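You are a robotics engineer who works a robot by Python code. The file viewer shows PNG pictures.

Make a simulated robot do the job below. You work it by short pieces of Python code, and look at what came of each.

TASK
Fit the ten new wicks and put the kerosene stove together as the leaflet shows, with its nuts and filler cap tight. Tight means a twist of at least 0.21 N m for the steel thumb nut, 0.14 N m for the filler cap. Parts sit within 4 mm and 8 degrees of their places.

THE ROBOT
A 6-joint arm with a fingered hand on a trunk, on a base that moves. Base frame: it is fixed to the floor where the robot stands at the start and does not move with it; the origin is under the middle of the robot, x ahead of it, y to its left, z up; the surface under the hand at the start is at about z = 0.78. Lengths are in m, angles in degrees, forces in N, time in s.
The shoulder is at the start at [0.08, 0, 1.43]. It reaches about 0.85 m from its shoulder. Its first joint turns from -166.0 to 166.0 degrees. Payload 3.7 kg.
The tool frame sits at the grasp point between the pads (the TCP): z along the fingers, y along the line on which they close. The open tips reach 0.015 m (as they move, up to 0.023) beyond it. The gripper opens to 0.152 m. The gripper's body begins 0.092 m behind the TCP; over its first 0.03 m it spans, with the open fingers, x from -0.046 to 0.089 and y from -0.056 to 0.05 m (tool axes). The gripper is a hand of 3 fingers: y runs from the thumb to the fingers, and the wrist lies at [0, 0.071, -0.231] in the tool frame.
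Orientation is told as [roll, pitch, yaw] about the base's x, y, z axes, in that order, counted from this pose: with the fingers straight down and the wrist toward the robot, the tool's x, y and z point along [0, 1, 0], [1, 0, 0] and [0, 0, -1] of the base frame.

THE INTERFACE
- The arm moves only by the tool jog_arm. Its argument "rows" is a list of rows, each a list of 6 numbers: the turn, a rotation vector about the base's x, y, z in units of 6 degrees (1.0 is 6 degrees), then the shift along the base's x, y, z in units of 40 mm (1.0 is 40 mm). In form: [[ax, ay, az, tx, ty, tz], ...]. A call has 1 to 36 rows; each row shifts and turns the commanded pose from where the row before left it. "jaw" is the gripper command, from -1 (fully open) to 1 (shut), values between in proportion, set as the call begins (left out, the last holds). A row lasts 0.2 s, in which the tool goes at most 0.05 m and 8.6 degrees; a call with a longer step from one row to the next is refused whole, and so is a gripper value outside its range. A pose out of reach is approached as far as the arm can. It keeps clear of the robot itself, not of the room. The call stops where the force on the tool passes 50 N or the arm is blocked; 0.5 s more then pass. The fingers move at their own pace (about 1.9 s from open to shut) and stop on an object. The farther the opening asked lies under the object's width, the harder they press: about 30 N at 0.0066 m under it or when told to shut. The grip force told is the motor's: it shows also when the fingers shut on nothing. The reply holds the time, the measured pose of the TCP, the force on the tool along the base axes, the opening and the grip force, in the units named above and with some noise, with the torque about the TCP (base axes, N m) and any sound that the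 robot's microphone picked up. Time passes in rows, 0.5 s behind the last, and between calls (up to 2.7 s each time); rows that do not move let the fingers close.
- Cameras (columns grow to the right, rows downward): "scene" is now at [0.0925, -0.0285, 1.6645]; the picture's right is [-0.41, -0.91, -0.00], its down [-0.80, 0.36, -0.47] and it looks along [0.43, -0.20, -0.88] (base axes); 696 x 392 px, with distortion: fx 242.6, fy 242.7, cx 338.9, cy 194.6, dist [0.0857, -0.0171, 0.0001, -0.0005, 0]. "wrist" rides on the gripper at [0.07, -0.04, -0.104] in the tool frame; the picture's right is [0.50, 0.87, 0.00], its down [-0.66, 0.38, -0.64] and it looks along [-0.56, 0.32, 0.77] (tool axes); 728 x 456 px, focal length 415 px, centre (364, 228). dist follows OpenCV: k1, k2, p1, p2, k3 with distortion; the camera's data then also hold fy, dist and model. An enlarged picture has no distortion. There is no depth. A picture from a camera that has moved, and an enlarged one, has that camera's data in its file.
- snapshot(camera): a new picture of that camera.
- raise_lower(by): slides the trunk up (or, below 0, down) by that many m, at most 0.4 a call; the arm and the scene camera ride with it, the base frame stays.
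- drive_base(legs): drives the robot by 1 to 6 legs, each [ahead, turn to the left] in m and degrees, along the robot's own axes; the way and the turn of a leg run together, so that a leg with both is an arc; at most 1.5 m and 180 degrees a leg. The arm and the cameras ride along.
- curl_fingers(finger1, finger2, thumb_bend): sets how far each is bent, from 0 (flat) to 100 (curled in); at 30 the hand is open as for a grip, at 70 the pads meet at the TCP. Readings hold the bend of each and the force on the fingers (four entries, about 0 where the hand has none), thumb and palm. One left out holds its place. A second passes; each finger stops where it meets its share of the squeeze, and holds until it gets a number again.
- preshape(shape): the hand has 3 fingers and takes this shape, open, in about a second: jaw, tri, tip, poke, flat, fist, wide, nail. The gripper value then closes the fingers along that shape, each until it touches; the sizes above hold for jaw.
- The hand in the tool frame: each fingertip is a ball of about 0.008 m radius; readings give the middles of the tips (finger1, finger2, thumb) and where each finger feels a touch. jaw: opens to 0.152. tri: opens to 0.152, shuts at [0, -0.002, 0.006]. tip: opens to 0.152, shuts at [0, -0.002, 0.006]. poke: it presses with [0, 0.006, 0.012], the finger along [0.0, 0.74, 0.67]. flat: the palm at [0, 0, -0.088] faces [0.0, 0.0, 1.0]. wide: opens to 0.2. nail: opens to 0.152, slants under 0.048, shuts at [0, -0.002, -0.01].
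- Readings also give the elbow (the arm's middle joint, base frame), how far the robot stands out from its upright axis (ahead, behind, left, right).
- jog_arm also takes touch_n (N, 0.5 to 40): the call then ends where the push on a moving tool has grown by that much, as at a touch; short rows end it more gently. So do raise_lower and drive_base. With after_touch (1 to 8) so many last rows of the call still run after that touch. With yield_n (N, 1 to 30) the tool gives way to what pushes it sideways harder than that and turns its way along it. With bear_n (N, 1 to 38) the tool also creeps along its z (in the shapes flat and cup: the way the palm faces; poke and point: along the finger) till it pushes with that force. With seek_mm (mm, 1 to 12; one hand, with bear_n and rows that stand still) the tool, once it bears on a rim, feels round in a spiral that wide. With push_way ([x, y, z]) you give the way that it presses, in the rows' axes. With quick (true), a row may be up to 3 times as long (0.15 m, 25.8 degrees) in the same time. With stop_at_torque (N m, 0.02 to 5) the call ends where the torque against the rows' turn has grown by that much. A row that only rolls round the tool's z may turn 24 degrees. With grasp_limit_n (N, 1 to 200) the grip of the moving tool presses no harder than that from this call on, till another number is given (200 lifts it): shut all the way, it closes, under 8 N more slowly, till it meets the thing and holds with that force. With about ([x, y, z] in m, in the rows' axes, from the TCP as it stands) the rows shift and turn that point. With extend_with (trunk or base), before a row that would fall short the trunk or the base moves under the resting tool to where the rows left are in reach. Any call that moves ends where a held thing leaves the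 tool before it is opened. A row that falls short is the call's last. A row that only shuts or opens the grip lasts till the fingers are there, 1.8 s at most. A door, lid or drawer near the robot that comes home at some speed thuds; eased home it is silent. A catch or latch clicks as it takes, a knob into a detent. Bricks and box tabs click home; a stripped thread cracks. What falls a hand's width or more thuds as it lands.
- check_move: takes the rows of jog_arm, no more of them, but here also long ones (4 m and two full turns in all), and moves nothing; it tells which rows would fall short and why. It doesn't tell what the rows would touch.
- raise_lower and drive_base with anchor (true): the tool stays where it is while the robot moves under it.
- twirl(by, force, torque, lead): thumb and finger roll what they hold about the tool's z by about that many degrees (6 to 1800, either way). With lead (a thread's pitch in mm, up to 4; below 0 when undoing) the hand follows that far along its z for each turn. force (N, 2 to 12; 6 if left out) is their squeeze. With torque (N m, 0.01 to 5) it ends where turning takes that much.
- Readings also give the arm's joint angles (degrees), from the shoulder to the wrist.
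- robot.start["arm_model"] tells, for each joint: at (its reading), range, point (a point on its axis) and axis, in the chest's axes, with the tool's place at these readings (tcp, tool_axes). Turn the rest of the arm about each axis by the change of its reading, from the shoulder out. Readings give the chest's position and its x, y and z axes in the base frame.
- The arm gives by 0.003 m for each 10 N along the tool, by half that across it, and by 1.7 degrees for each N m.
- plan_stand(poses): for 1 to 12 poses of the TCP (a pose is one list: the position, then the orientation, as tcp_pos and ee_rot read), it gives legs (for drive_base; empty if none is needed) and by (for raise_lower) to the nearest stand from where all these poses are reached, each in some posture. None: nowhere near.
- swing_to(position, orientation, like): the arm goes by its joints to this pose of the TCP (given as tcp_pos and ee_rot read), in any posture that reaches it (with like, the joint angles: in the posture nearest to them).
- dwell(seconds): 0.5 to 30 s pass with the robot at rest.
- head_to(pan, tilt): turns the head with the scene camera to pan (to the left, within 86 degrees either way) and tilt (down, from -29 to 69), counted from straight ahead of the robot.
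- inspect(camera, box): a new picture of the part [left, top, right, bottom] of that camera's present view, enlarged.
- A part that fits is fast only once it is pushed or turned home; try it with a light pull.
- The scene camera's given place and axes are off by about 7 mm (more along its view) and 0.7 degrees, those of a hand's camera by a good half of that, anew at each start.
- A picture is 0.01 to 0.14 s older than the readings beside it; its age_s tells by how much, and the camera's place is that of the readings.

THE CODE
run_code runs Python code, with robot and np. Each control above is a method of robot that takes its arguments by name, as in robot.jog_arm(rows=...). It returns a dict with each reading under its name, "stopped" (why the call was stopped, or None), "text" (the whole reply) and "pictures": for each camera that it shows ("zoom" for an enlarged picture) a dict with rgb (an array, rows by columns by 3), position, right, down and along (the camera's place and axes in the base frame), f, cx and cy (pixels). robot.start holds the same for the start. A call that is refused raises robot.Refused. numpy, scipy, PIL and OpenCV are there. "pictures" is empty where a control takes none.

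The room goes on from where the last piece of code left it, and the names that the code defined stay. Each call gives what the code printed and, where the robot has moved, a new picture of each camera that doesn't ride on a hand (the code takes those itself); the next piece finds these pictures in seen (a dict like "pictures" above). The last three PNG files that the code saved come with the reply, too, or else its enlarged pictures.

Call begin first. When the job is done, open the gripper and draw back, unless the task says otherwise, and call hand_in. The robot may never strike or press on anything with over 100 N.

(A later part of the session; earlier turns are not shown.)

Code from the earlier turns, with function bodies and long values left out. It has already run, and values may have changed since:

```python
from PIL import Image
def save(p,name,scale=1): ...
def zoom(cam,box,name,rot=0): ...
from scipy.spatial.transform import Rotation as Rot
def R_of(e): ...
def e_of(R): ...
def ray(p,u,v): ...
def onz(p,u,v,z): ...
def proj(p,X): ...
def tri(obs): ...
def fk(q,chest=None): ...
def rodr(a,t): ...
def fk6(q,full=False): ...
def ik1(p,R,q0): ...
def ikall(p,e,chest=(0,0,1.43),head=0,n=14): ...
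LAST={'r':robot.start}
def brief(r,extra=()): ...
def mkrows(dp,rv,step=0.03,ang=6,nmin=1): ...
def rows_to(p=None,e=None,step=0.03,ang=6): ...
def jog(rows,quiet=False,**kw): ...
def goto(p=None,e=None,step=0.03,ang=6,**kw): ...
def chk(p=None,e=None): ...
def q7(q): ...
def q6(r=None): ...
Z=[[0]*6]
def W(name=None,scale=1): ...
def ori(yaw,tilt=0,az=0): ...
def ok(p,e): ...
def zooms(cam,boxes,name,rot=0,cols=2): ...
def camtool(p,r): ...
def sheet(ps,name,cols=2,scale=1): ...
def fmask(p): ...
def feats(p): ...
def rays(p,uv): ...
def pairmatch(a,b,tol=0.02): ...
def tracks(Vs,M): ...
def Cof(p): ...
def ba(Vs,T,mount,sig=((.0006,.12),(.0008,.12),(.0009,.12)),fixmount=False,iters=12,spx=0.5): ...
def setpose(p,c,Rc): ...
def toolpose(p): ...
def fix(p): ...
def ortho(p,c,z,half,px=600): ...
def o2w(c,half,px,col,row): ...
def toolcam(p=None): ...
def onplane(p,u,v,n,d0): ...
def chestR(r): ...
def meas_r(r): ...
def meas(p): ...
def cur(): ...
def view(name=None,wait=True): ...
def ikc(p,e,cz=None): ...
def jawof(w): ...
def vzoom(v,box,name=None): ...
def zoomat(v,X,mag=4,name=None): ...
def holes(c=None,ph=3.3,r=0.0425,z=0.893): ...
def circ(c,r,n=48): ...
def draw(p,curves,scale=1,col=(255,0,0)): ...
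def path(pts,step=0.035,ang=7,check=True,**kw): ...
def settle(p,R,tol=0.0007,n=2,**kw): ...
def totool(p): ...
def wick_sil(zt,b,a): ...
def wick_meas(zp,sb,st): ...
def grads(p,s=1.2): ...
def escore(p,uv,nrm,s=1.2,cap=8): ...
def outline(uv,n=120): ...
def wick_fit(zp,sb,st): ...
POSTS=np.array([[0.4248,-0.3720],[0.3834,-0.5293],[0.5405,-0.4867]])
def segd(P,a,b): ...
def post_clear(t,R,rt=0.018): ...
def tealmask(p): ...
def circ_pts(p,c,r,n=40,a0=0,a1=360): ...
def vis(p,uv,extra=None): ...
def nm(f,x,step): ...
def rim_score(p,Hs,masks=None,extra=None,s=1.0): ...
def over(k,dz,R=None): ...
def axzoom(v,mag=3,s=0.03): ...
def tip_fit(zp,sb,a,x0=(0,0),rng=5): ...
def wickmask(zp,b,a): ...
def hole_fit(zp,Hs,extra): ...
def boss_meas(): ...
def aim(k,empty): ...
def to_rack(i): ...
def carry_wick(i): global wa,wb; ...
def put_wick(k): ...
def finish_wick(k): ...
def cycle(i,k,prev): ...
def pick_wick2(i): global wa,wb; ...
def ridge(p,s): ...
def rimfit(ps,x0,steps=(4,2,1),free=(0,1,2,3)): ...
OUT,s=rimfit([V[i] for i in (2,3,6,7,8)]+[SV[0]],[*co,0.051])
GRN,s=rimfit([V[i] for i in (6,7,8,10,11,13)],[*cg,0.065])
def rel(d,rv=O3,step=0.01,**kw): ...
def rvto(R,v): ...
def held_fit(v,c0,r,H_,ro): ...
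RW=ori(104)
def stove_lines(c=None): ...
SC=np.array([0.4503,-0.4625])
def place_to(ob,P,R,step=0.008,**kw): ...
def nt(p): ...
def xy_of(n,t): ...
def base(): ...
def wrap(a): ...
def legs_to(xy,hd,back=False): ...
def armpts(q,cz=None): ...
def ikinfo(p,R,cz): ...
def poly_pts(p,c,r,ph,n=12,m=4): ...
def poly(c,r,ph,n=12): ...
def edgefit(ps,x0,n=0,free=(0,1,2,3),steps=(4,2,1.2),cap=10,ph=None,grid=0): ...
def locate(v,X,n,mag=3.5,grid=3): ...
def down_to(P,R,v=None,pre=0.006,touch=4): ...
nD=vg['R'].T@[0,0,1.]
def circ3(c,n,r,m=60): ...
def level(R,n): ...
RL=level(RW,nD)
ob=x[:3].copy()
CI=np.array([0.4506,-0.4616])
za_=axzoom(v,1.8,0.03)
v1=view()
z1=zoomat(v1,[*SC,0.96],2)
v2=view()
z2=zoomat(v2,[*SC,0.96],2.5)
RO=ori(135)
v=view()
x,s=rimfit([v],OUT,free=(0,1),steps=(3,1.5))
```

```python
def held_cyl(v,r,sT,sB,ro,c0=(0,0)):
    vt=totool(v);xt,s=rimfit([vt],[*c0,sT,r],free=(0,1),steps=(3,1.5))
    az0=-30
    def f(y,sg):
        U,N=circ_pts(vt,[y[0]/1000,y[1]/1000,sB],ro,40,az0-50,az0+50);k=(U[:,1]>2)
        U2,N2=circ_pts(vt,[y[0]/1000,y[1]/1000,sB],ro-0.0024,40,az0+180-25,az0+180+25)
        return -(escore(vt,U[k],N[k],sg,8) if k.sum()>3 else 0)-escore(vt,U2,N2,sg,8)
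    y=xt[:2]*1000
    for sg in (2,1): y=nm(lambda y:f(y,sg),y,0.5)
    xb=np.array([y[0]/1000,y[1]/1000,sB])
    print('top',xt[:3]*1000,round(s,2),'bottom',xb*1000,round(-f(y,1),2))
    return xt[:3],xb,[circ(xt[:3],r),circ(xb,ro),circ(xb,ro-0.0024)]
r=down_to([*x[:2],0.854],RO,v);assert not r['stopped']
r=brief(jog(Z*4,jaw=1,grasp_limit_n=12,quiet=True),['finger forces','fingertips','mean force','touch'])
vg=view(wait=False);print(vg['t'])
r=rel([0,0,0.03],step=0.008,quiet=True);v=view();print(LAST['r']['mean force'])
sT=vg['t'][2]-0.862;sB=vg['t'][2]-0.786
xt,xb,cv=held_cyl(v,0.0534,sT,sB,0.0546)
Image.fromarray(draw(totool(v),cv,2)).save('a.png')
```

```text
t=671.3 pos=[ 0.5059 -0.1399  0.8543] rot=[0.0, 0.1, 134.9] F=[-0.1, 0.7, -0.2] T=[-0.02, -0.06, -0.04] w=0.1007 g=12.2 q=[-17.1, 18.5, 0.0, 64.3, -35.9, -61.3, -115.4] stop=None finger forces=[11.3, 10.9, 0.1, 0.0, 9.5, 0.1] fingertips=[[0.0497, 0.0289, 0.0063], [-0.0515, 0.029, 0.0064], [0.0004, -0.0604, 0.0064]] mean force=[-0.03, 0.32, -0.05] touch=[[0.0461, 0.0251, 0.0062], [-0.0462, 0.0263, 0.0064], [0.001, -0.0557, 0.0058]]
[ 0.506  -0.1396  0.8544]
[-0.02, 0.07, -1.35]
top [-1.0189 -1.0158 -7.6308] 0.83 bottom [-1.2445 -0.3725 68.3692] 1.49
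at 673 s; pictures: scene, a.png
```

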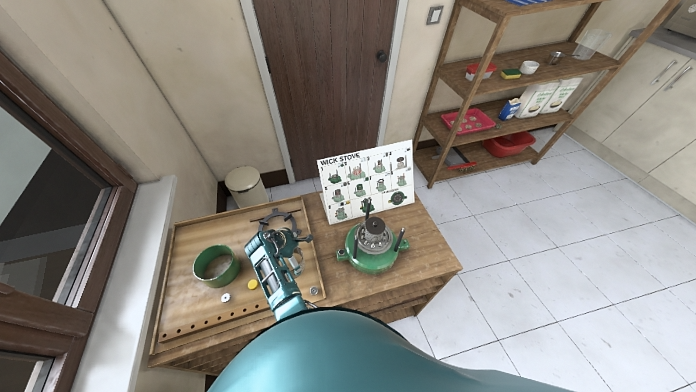

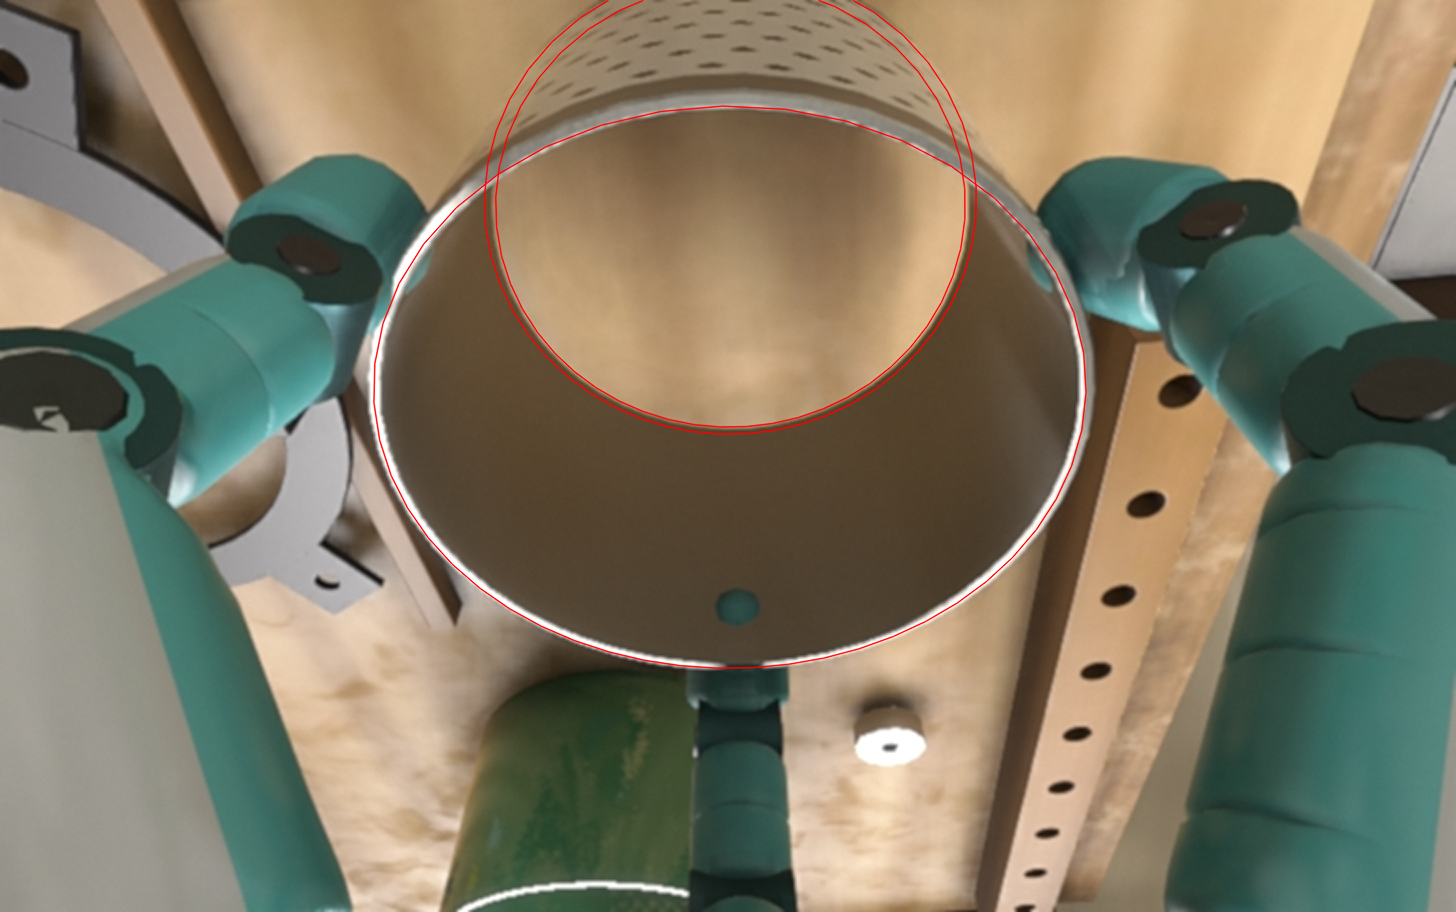

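```python
path([([0.51,-0.14,0.99],RO),([0.52,-0.20,1.07],ori(128)),([0.51,-0.28,1.10],ori(118)),([*SC,1.10],RW)],quiet=True)
v=view();xt,xb,cv=held_cyl(v,0.0534,sT,sB,0.0546,xt[:2]);ob=(xb+np.r_[xt[:2],sB])/2
x,s=edgefit([v],[0.4519,-0.4618,0.968,0.0373],free=(0,1),grid=3,steps=(2,1));print('disc',x,s)
ims=[draw(v,stove_lines()+[circ([0.4519,-0.4618,0.968],0.0373)])]
r=place_to(ob,[*SC,0.99],RW,step=0.01,touch_n=3);assert not r['stopped']
r=place_to(ob,[*SC,0.918],RW,step=0.008,touch_n=3)
v=view();print(v['t']+v['R']@ob);ims.append(draw(v,stove_lines()));sheet(ims,'a.png')
```

```text
top [-0.8972 -0.7634 -7.6308] 0.82 bottom [-1.1122 -0.8823 68.3692] 1.61
disc [ 0.45   -0.4625  0.968   0.0373  0.    ] 0.7158976912003073
t=679.9 pos=[ 0.4495 -0.4615  1.059 ] rot=[0.2, 0.1, 104.2] F=[0.0, 1.0, -0.3] T=[-0.02, 0.0, -0.02] w=0.1007 g=12.2 q=[24.7, 30.1, 0.0, 90.1, -25.6, -88.3, -144.9] stop=None
t=683.8 pos=[ 0.4487 -0.4614  0.9859] rot=[-0.2, -0.2, 104.1] F=[0.0, -0.4, -1.4] T=[0.01, -0.02, -0.01] w=0.1007 g=11.5 q=[25.0, 26.6, 0.0, 79.9, -25.9, -75.9, -139.0] stop=None
[ 0.4502 -0.4615  0.9179]
at 684 s; pictures: scene, a.png
```

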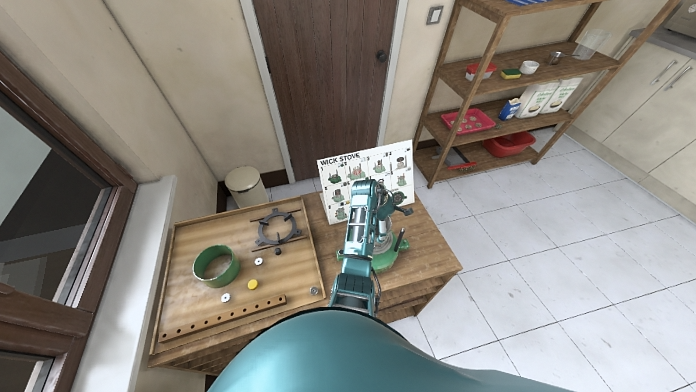

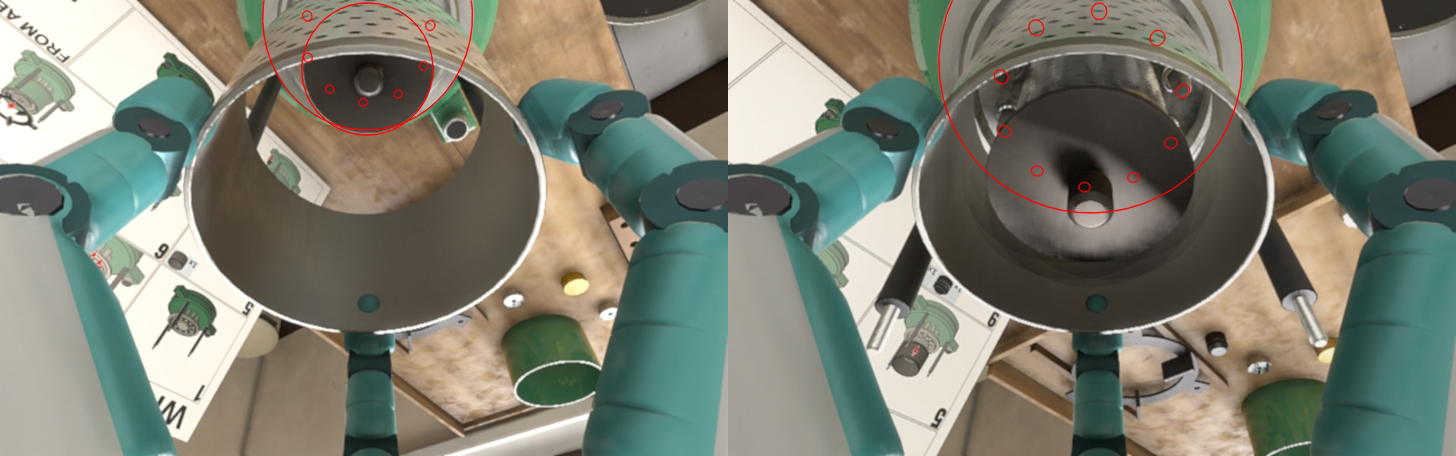

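```python
r=place_to(ob,[*SC,0.904],RW,step=0.003,touch_n=3)
v=view();print(v['t']+v['R']@ob)
r=rel([*(SC-(v['t']+v['R']@ob)[:2])*0.7,-0.018],step=0.0015,touch_n=4);print(robot.dwell(seconds=.6)['mean force'])
v=view('a.png');print(v['t']+v['R']@ob,LAST['r']['torque'])
```

```text
t=686.3 pos=[ 0.4488 -0.4632  0.9708] rot=[-0.1, -0.2, 103.7] F=[0.3, -0.1, -0.5] T=[0.04, 0.0, -0.01] w=0.1007 g=11.7 q=[25.1, 26.4, 0.0, 77.1, -26.4, -73.5, -137.3] stop=None
[ 0.4504 -0.463   0.903 ]
t=689.8 pos=[ 0.4491 -0.4613  0.9591] rot=[-0.1, 0.0, 103.8] F=[0.0, -0.7, 0.8] T=[-0.07, 0.04, 0.04] w=0.1006 g=11.6 q=[24.9, 26.2, 0.0, 74.7, -27.0, -71.1, -135.8] stop=stopped in row 12: the force on the tool changed by as much as was asked; the commanded pose now lies on the row's line, as far along as the tool got
[0.34, -0.05, 1.1]
[ 0.4504 -0.4618  0.8904] [-0.09, 0.02, 0.01]
at 691 s; pictures: scene, a.png
```

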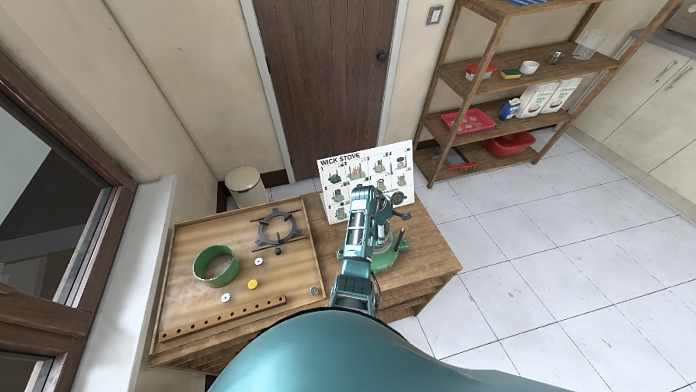

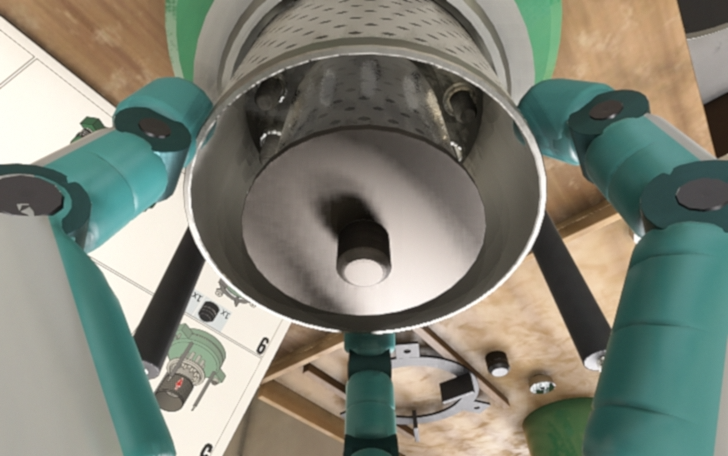

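```python
jog(Z*3,jaw=jawof(0.125),quiet=True)
rel([0,0,0.05],step=0.012,quiet=True);v1=view()
path([([*SC,1.05],RW),([0.41,-0.42,1.06],ori(75))],quiet=True);v2=view()
x,s=rimfit([v1,v2],[*SC,0.966,0.0534],steps=(3,1.5));print('outer',x,s)
ims=[draw(v,[circ(x[:3],x[3])]) for v in (v1,v2)]
RG=ori(168)
path([([0.46,-0.36,1.07],ori(108)),([0.54,-0.12,1.08],ori(138)),([*GRN[:2],1.11],RG)],jaw=-1,quiet=True)
brief(robot.raise_lower(by=-0.19),['chest position','elbow'])
v=view();x,s=rimfit([v],GRN,free=(0,1),steps=(3,1.5));print(x,s,v['t'])
ims.append(draw(v,[circ([*x[:2],zz],x[3]) for zz in (x[2],0.786)]));sheet(ims,'a.png')
```

```text
outer [ 0.4511 -0.4618  0.9643  0.0539] 0.7832058
t=704.5 pos=[0.6178 0.1075 0.9228] rot=[-0.3, -0.2, 168.1] F=[0.6, 0.2, 0.0] T=[-0.03, 0.01, 0.02] w=0.1518 g=0.1 q=[-37.6, 53.5, 0.0, 55.6, -24.9, -77.8, -141.2] stop=None chest position=[-0.0158, -0.1294, 1.2751] elbow=[0.3257, -0.0054, 1.1008]
[0.6187 0.1073 0.8706 0.0661] 0.5233476 [0.6192 0.1071 0.9213]
at 705 s; pictures: scene, a.png
```

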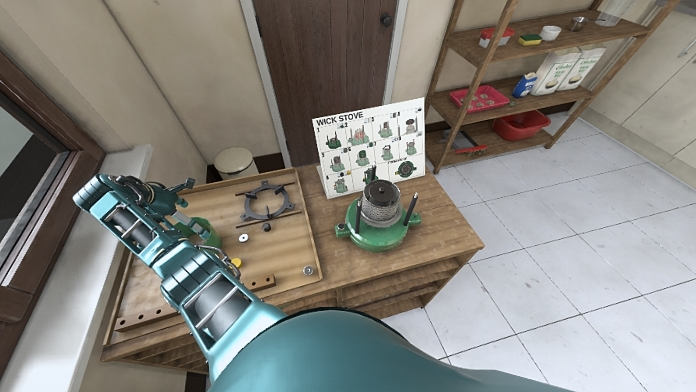

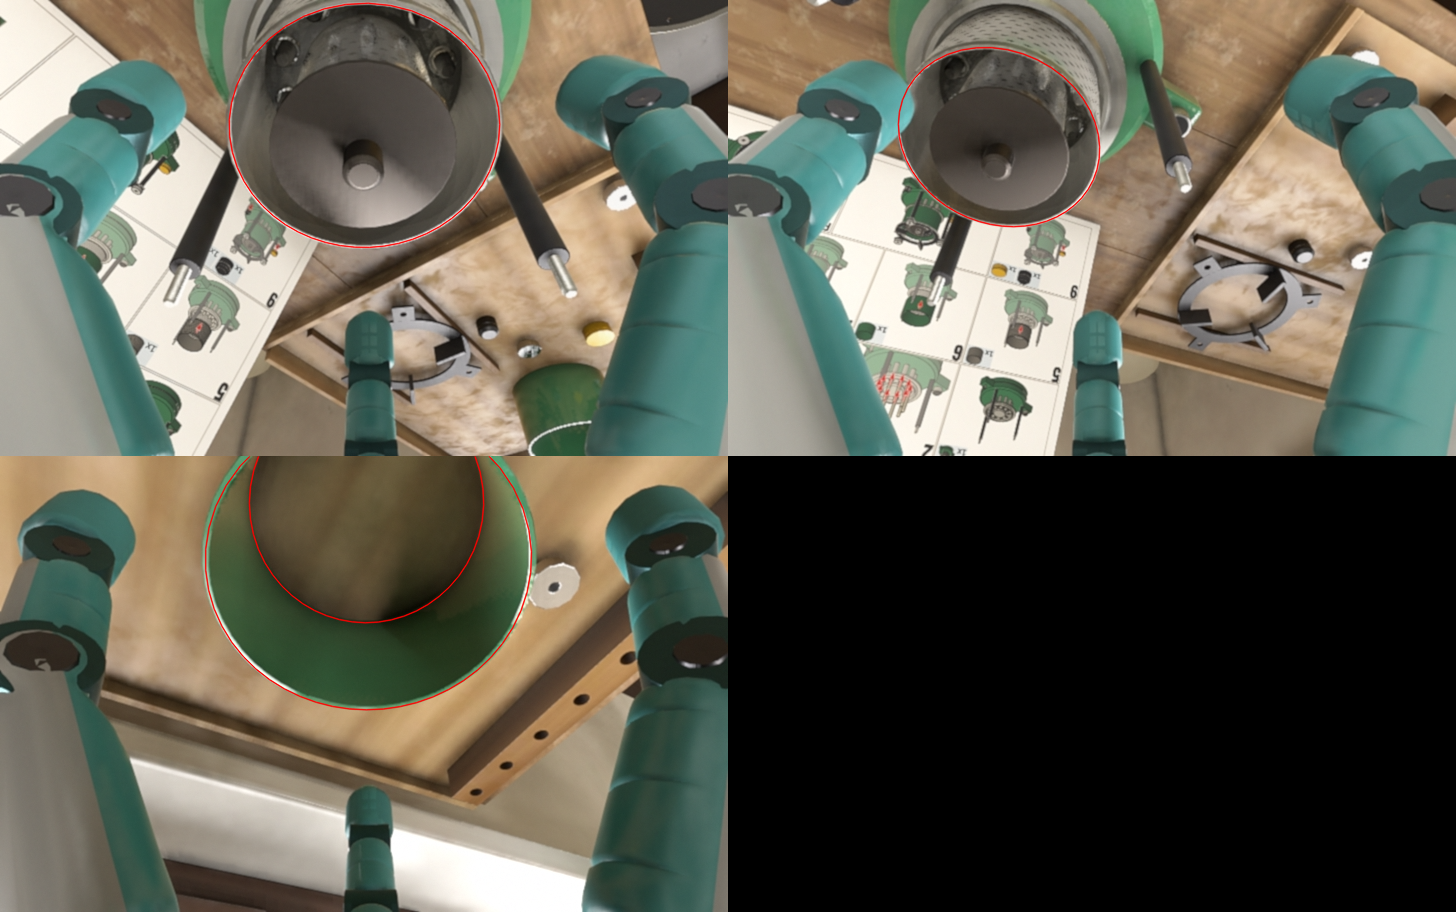

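```python
GC=np.array([0.6192,0.1068])
r=rel(np.r_[GC,0.895]-v['t'],rvto(RG,v),0.008,touch_n=3,quiet=True);assert not r['stopped']
r=down_to([*GC,0.864],RG,touch=3);assert not r['stopped']
r=brief(jog(Z*4,jaw=1,grasp_limit_n=14,quiet=True),['finger forces','fingertips','mean force','touch'])
vg=view(wait=False);print(vg['t'])
r=rel([0,0,0.03],step=0.008,quiet=True);v=view();print(LAST['r']['mean force'])
sT=vg['t'][2]-0.871;sB=vg['t'][2]-0.786
xt,xb,cv=held_cyl(v,0.0665,sT,sB,0.068)
Image.fromarray(draw(totool(v),cv,2)).save('a.png')
```

```text
t=711.9 pos=[0.6186 0.1057 0.8656] rot=[0.3, -0.2, 167.6] F=[0.0, 0.2, 0.5] T=[-0.07, -0.16, -0.01] w=0.129 g=13.7 q=[-37.8, 52.2, 0.0, 45.9, -27.1, -68.3, -135.7] stop=None finger forces=[12.3, 12.3, 0.1, 0.0, 11.6, 0.0] fingertips=[[0.063, 0.0357, 0.0061], [-0.0619, 0.0359, 0.0072], [-0.0005, -0.0719, 0.0068]] mean force=[0.13, -0.4, 0.0] touch=[[0.0584, 0.0341, 0.0054], [-0.0569, 0.0341, 0.0072], [0.0004, -0.0672, 0.0026]]
[0.6191 0.1064 0.8654]
[0.54, -0.03, -1.4]
top [-1.5292  0.2207 -5.6412] 0.51 bottom [-1.701   2.5748 79.3588] 1.83
at 714 s; pictures: scene, a.png
```

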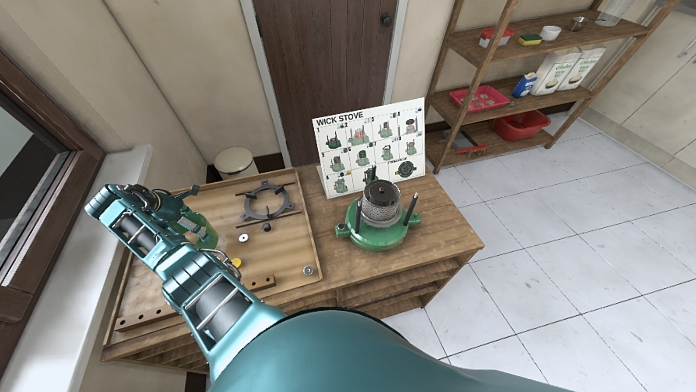

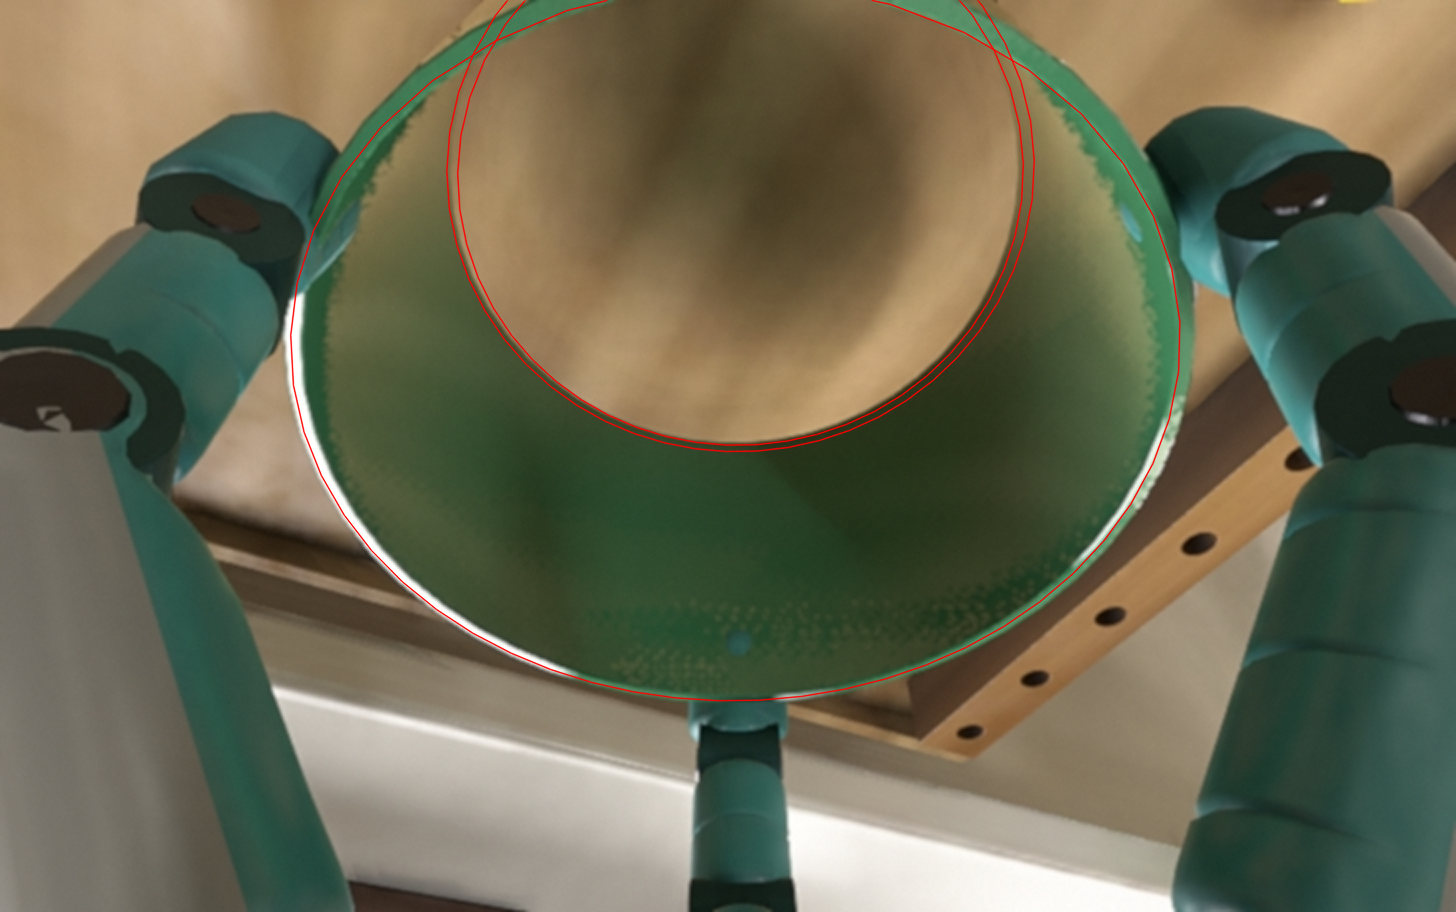

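```python
def arcfit(vt,c,r,a0,a1,free=(0,1,3),cap=8):
    x=np.r_[np.array(c)*1000,r*1000];free=list(free)
    def f(y,sg):
        xx=x.copy();xx[free]=y;U,N=circ_pts(vt,xx[:3]/1000,xx[3]/1000,100,a0,a1);k=(U[:,1]>3)
        return -escore(vt,U[k],N[k],sg,cap)
    for sg in (2,1): x[free]=nm(lambda y:f(y,sg),x[free],0.4)
    return x/1000,-f(x[free],1)
vt=totool(v)
print(arcfit(vt,xb,0.066,150-110,150+110),arcfit(vt,xt,0.0685,150-55,150+55))
print(arcfit(totool(vg),xb,0.066,150-110,150+110),vg['R'].T@(np.r_[GC,0.786]-vg['t']))
brief(robot.raise_lower(by=0.19),['chest position'])
path([([0.56,-0.10,1.115],ori(140)),([0.51,-0.28,1.115],ori(118)),([*SC,1.115],RW)],quiet=True,step=0.028)
v=view();vt=totool(v);b,s=arcfit(vt,xb,0.066,150-100,150+100);print(b,s,LAST['r']['finger forces'])
im=draw(v,[circ([0.4511,-0.4618,0.965],0.0539)]+[circ([*p,1.003],0.003) for p in POSTS],2)
im=draw(dict(vt,rgb=im,f=v['f']*2,cx=728,cy=456),[circ(b[:3],b[3])],1,(0,0,255));Image.fromarray(im).save('a.png')
```

```text
(array([-0.0018,  0.001 ,  0.0794,  0.0656]), np.float64(0.9734102576700372)) (array([-0.0001, -0.0006, -0.0056,  0.0688]), np.float64(0.9576102874534372))
(array([-0.0005,  0.0009,  0.0794,  0.0664]), np.float64(0.5051585281911898)) [-0.0008 -0.0002  0.0794]
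t=716.7 pos=[0.6195 0.1061 1.0836] rot=[0.3, -0.3, 167.6] F=[-0.2, -0.1, -1.2] T=[0.02, 0.03, -0.01] w=0.129 g=14.1 q=[-37.8, 52.9, 0.0, 51.3, -26.0, -74.0, -138.7] stop=None chest position=[-0.0156, -0.1296, 1.4622]
[-0.0015  0.0006  0.0794  0.0655] 0.9652613918513332 [12.1, 12.4, 0.1, 0.0, 11.2, 0.1]
at 722 s; pictures: scene, a.png
```

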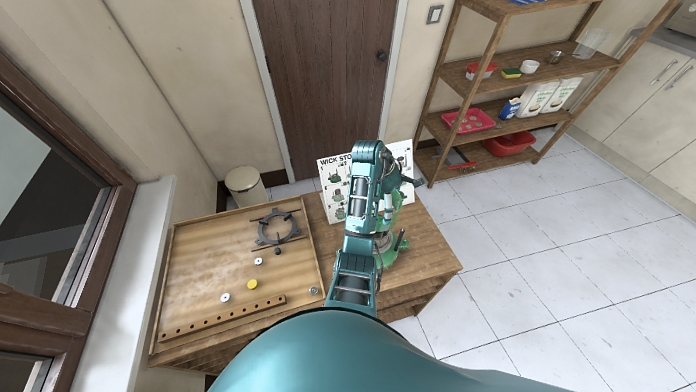

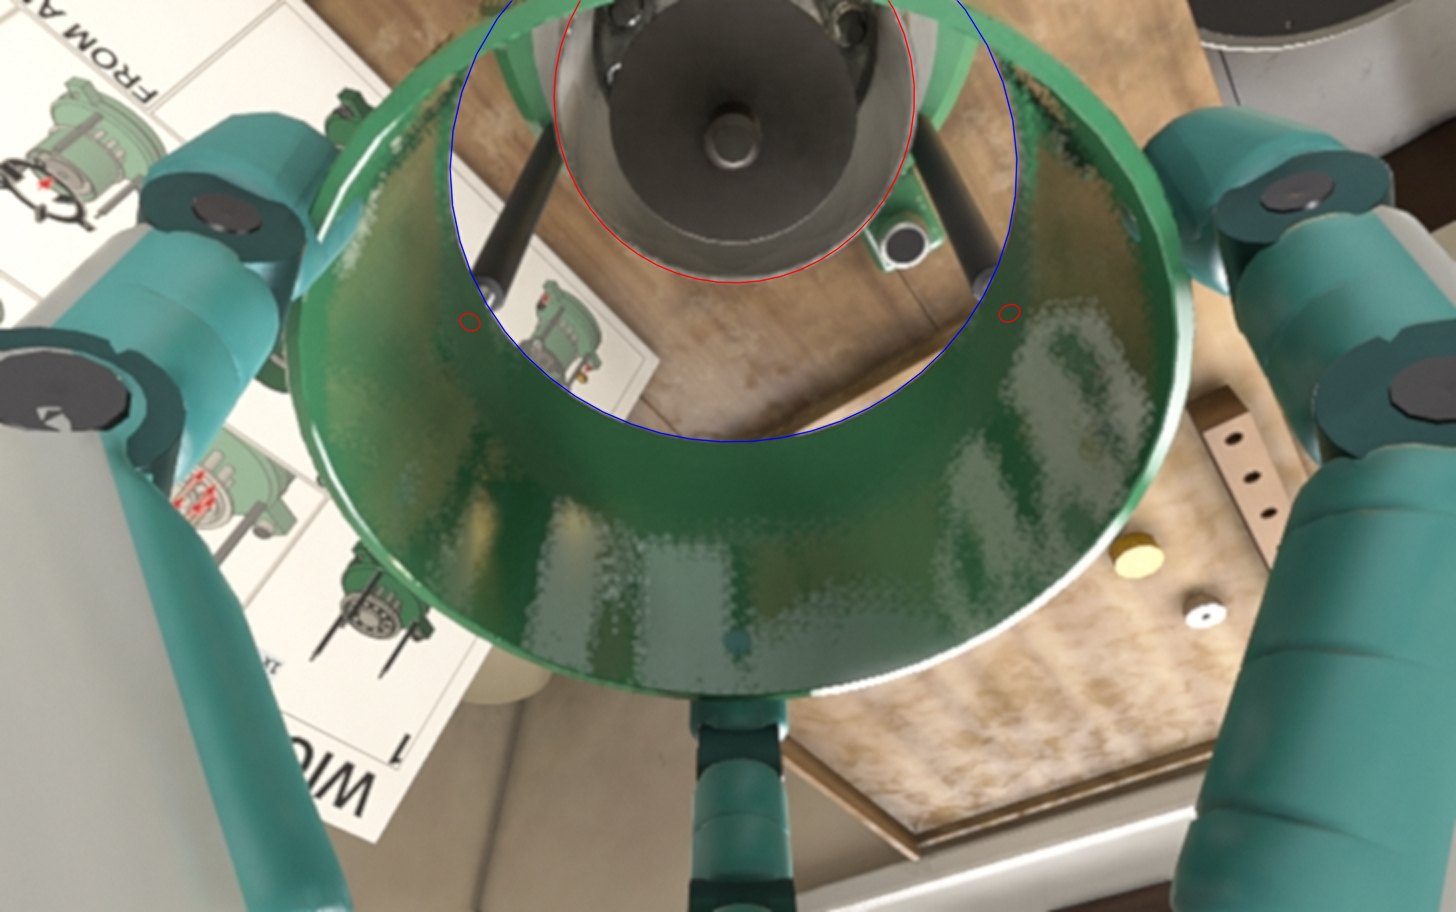

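```python
ob=b[:3].copy()
r=place_to(ob,[*SC,0.99],RW,step=0.008,touch_n=3,quiet=True);assert not r['stopped']
r=place_to(ob,[*SC,0.912],RW,step=0.008,touch_n=3,quiet=True);assert not r['stopped']
r=place_to(ob,[*SC,0.905],RW,step=0.002,touch_n=3,quiet=True)
v0=view();print(v0['t']+v0['R']@ob)
r=rel([*(SC-(v0['t']+v0['R']@ob)[:2])*0.7,-0.019],step=0.0015,touch_n=4);print(robot.dwell(seconds=.6)['mean force'])
v=view();print(v['t']+v['R']@ob,LAST['r']['torque']);sheet([v0,v],'a.png')
```

```text
[ 0.449  -0.4627  0.9063]
t=734.5 pos=[ 0.4499 -0.4634  0.9685] rot=[0.4, -0.1, 104.0] F=[0.2, -0.3, 0.1] T=[0.02, 0.04, 0.03] w=0.1283 g=13.7 q=[25.0, 27.0, 0.0, 76.1, -26.8, -73.2, -137.4] stop=stopped in row 13: the force on the tool changed by as much as was asked; the commanded pose now lies on the row's line, as far along as the tool got
[0.14, 0.71, 0.16]
[ 0.4509 -0.4626  0.8894] [-0.05, 0.01, -0.03]
at 736 s; pictures: scene, a.png
```

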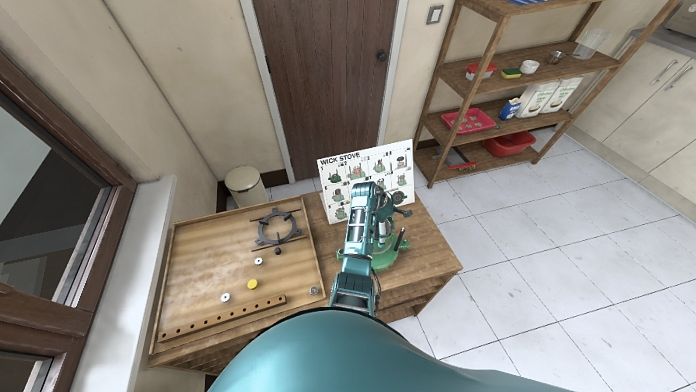

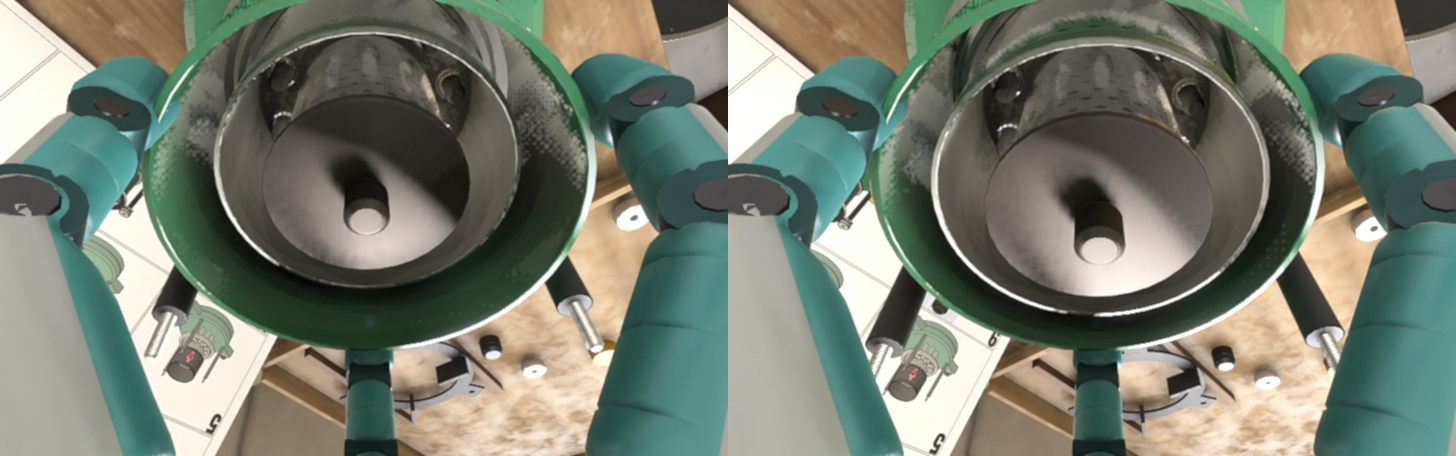

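```python
jog(Z*3,jaw=-1,quiet=True)
rel([0,0,0.07],step=0.012,quiet=True)
LAST['r']=robot.preshape(shape='wide')
PV=[];PZ=[]
for P,E in [([0.43,-0.485,1.045],ori(104)),([0.40,-0.44,1.05],ori(72)),([0.44,-0.52,1.05],ori(122)),([0.47,-0.45,1.06],ori(95,-10,30))]:
    path([(P,E)],quiet=True);v=view();PV.append(v);PZ.append([zoomat(v,[*p,0.996],6) for p in POSTS])
x,s=rimfit(PV,[*SC,0.975,0.067],steps=(3,1.5));print('green',x,s)
sheet([draw(z,[circ([*p,1.003],0.0022),circ([*p,0.985],0.007)]) for zz in PZ for z,p in zip(zz,POSTS)],'a.png',cols=3,scale=0.66)
sheet([draw(v,[circ(x[:3],x[3])]) for v in PV],'b.png',scale=0.7)
```

```text
green [ 0.4505 -0.4635  0.9742  0.0663] 0.58831435
at 747 s; pictures: scene, a.png, b.png
```

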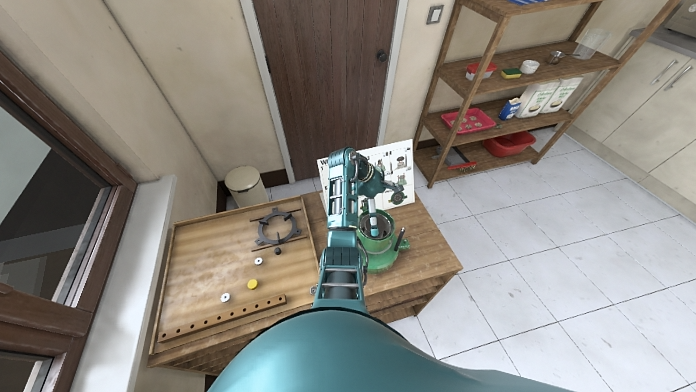

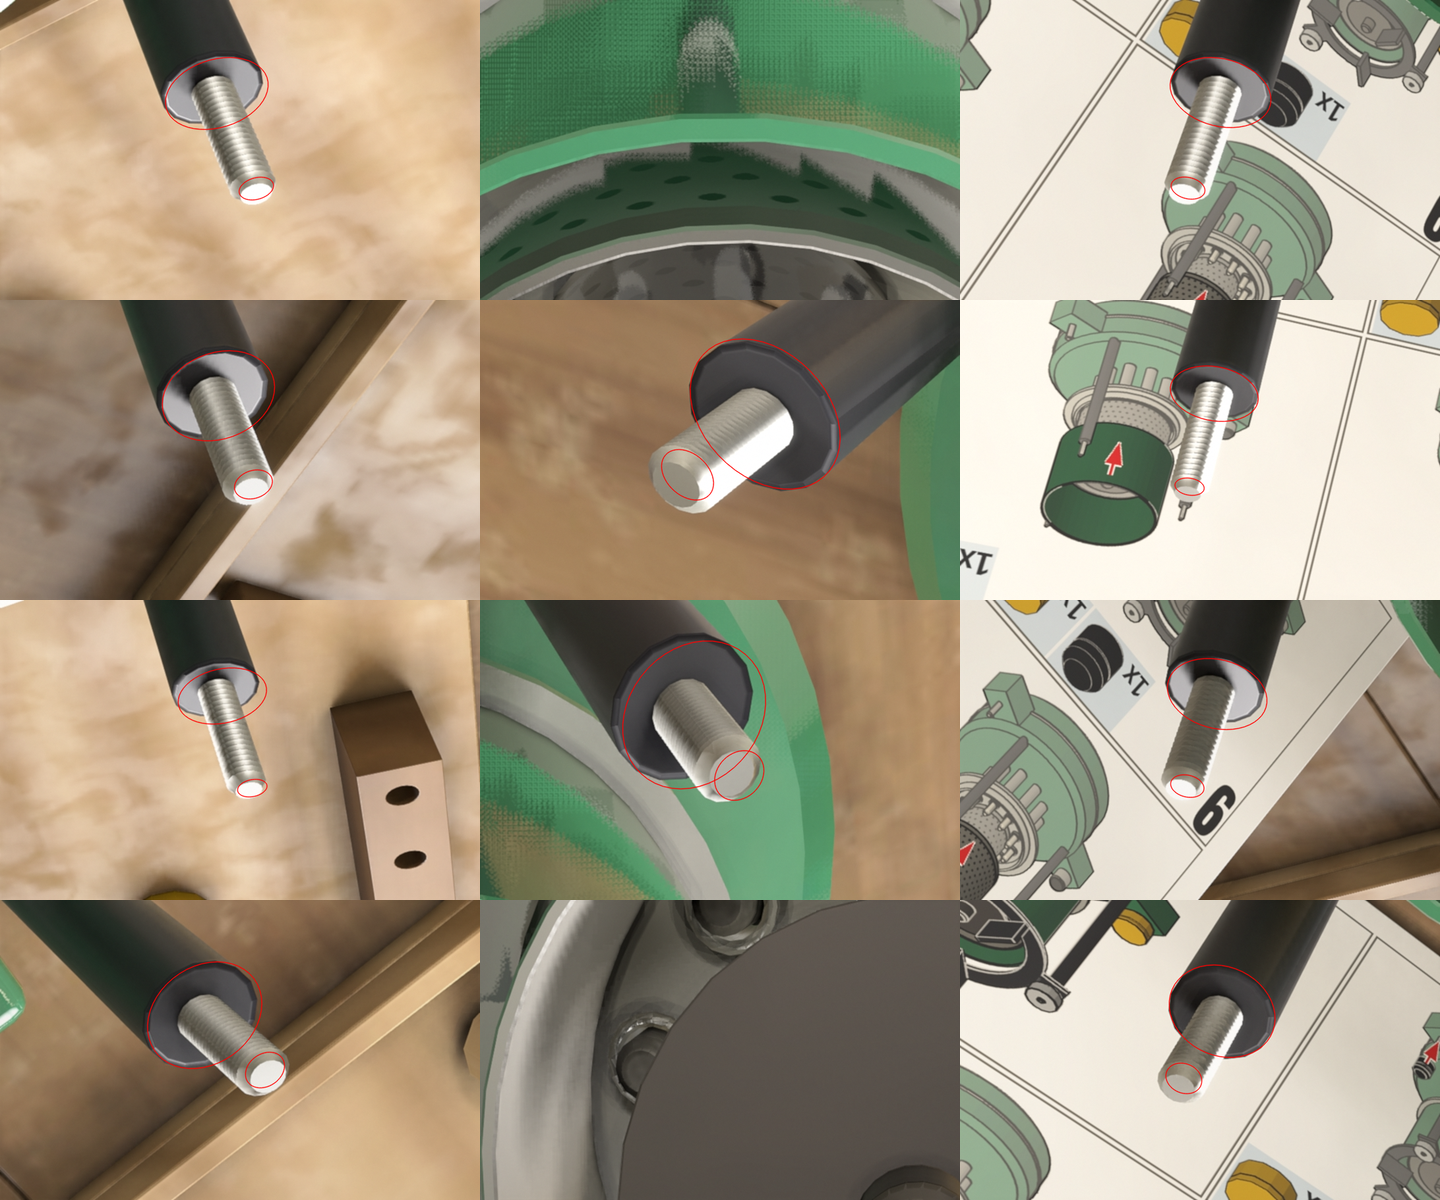

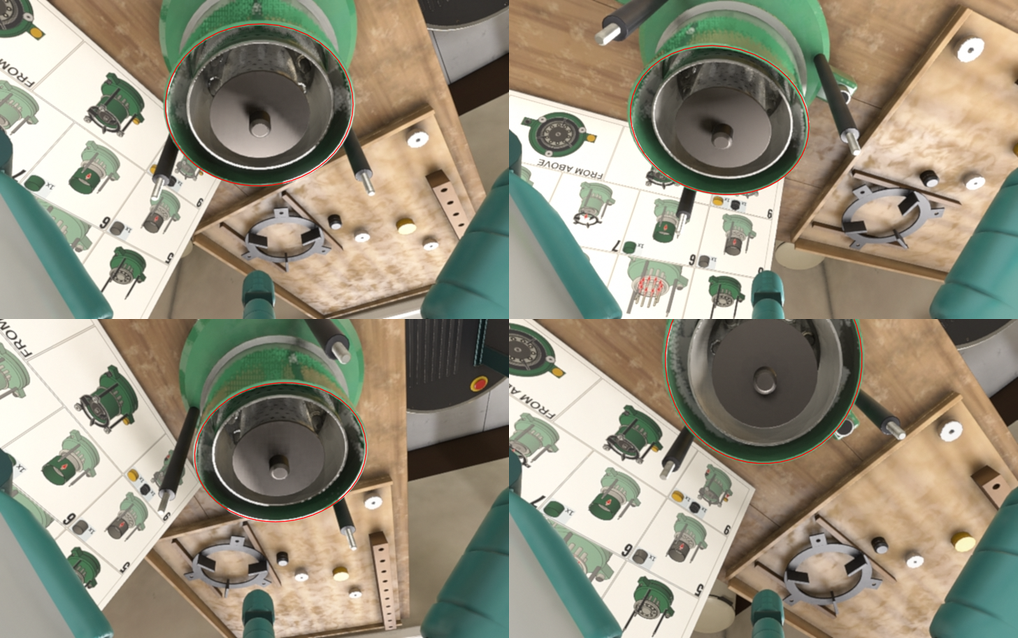

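```python
k=728/480
obs=[[(0,256,191),(1,251,488-300),(2,250,790-600),(3,267,1075-900)],[(1,681-480,484-300),(2,733-480,778-600)],[(0,1186-960,192),(1,1187-960,490-300),(2,1184-960,788-600),(3,1181-960,1084-900)]]
TT=[]
for j,o in enumerate(obs):
    X,e=tri([(PZ[i][j],u*k,w*k) for i,u,w in o]);TT.append(X)
    x,s=edgefit([PZ[i][j] for i,_,_ in o],[*POSTS[j],0.9848,0.0069],steps=(4,2),free=(0,1,2))
    print(X,np.round(np.ravel(e),0),x[:4],round(s,2))
TT=np.array(TT);c=TT[:,:2].mean(0);print(c,np.linalg.norm(TT[:,:2]-c,axis=1),np.degrees(np.arctan2(*(TT[:,:2]-c).T[::-1])))
RV=[]
path([([0.50,-0.33,1.08],ori(112)),([0.60,-0.18,1.12],ori(125))],quiet=True)
brief(robot.raise_lower(by=-0.19),['chest position','elbow'])
for P,E in [([0.64,-0.17,0.92],ori(115,5,0)),([0.69,-0.17,0.91],ori(150,5,0)),([0.70,-0.15,0.93],ori(140,0,0))]:
    try: path([(P,E)],quiet=True);RV.append(view())
    except RuntimeError as ex: print(ex)
sheet(RV,'a.png')
```

```text
[ 0.4251 -0.3719  1.0032] [-1.  1.  4.  0.  1.  1. -4. -2.] [ 0.4253 -0.3721  0.9841  0.0069] 0.68
[ 0.384  -0.5297  1.0037] [-0. -0. -0.  0.] [ 0.3841 -0.5301  0.9834  0.0069] 0.7
[ 0.541  -0.4868  1.0033] [-2. -1.  2.  1. -0.  1. -0. -3.] [ 0.5415 -0.4867  0.9837  0.0069] 0.75
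[ 0.45   -0.4628] [0.0942 0.094  0.094 ] [ 105.3443 -134.6194  -14.7823]
t=752.8 pos=[ 0.601  -0.1792  0.9291] rot=[0.2, -0.4, 124.9] F=[0.1, 0.1, 0.0] T=[-0.02, 0.04, 0.0] w=0.199 g=0.1 q=[-11.6, 43.3, 0.0, 79.3, -32.9, -97.3, -134.4] stop=None chest position=[-0.0157, -0.1307, 1.2734] elbow=[0.3195, -0.1328, 1.0499]
at 758 s; pictures: scene, a.png
```

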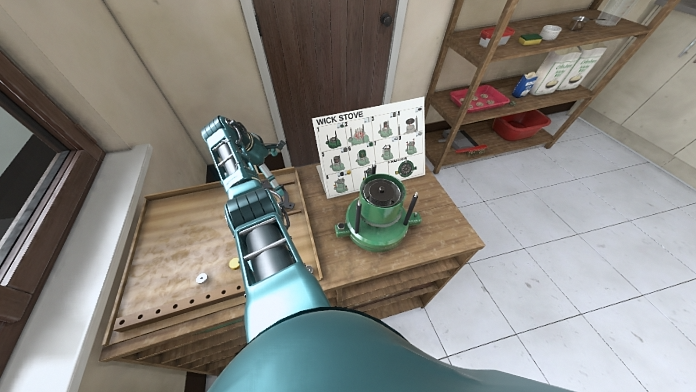

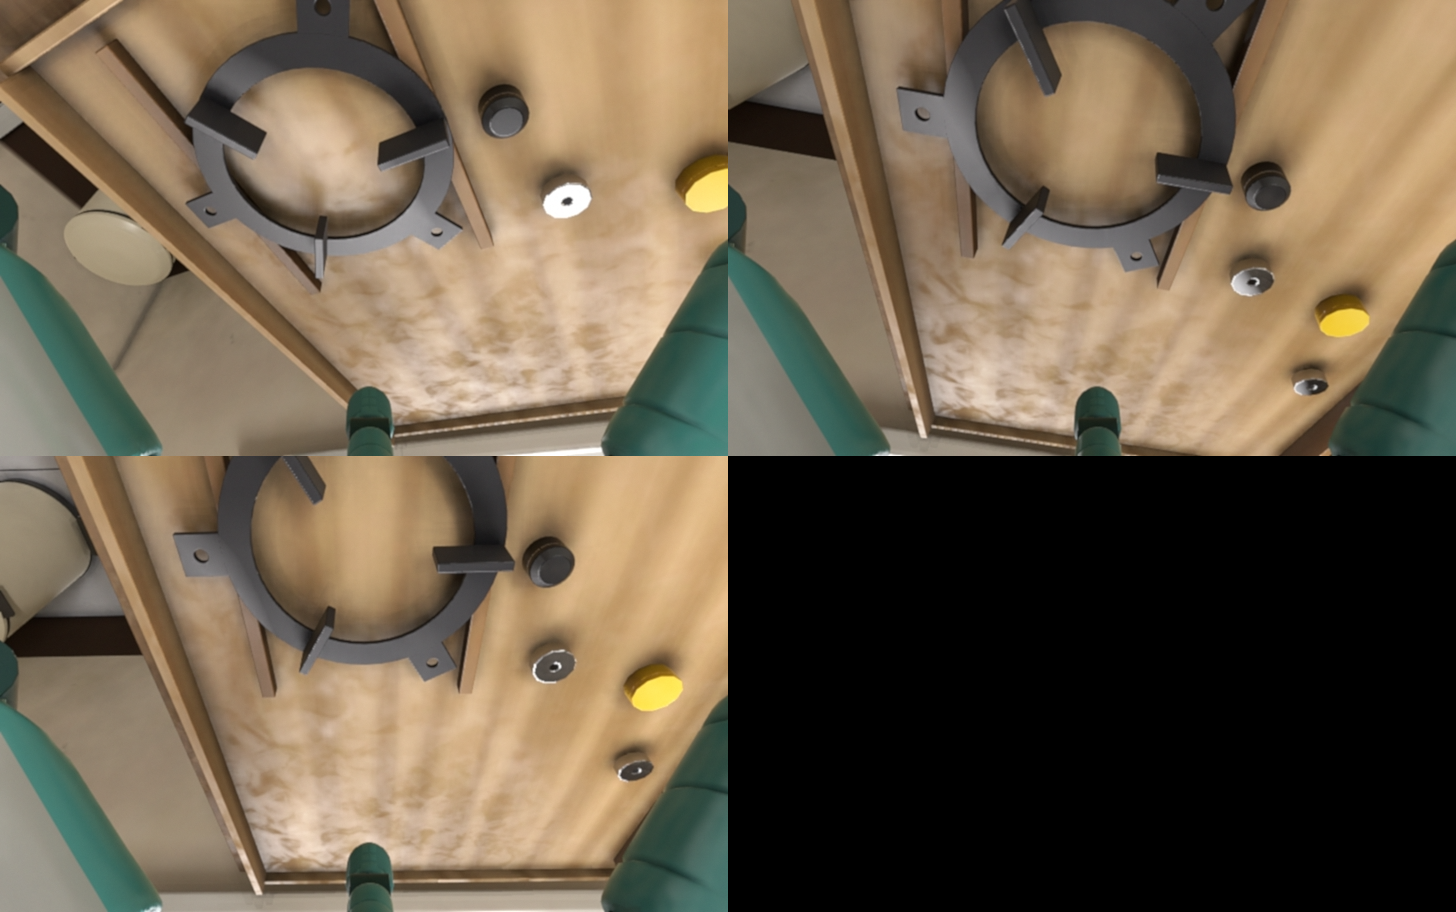

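```python
PC=np.array([0.4501,-0.4628]);PPH=105.3
POSTS=np.array([PC+0.0941*np.array([np.cos(a),np.sin(a)]) for a in np.radians(PPH+120*np.arange(3))])
for o in [[(0,211,211),(1,195,114),(2,201,99)],[(0,436,231),(1,408,257),(2,433,206)],[(0,322,7),(1,486,3)]]: print(tri([(RV[i],u,w) for i,u,w in o]))
print('fin in top',tri([(RV[0],380,165),(RV[1],429,174),(RV[2],435,111)]),'fin out top',tri([(RV[0],446,143),(RV[1],503,188),(RV[2],513,108)]))
print('fin2 in',tri([(RV[0],324,217),(RV[1],317,190),(RV[2],331,153)]),'out',tri([(RV[0],320,277),(RV[1],278,243),(RV[2],304,216)]))
print('knob',tri([(RV[0],507,120),(RV[1],541,193),(RV[2],552,113)]))
for zz in (0.802,):
    sheet([ortho(v,[0.705,-0.138],zz,0.125,700) for v in RV[:2]],'a.png')
```

```text
(array([ 0.7973, -0.1533,  0.8032]), [array([-0.3, -0.1]), array([ 0.1, -0.5]), array([0.3, 0.8])])
(array([ 0.6711, -0.0522,  0.8036]), [array([0.1, 0.8]), array([ 1. , -1.2]), array([-0.6,  0.5])])
(array([ 0.6463, -0.2111,  0.8025]), [array([0.6, 1.2]), array([ 0.4, -1.5])])
fin in top (array([ 0.6656, -0.1309,  0.8214]), [array([-0.1, -0.2]), array([-0.8,  0.2]), array([ 0.7, -0.1])]) fin out top (array([ 0.626 , -0.1275,  0.8273]), [array([-0.6, -1.2]), array([0.1, 0.5]), array([-0.1,  0.9])])
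fin2 in (array([ 0.7314, -0.1053,  0.8032]), [array([-0.1,  0.4]), array([ 0.6, -1. ]), array([-0.2,  0.8])]) out (array([ 0.7552, -0.0761,  0.8251]), [array([-0.4, -1.6]), array([0.4, 2.1]), array([-0.8, -0.1])])
knob (array([ 0.596 , -0.1083,  0.803 ]), [array([-0.5, -1.4]), array([-0.4,  1.1]), array([0.2, 0.3])])
at 758 s; pictures: a.png
```

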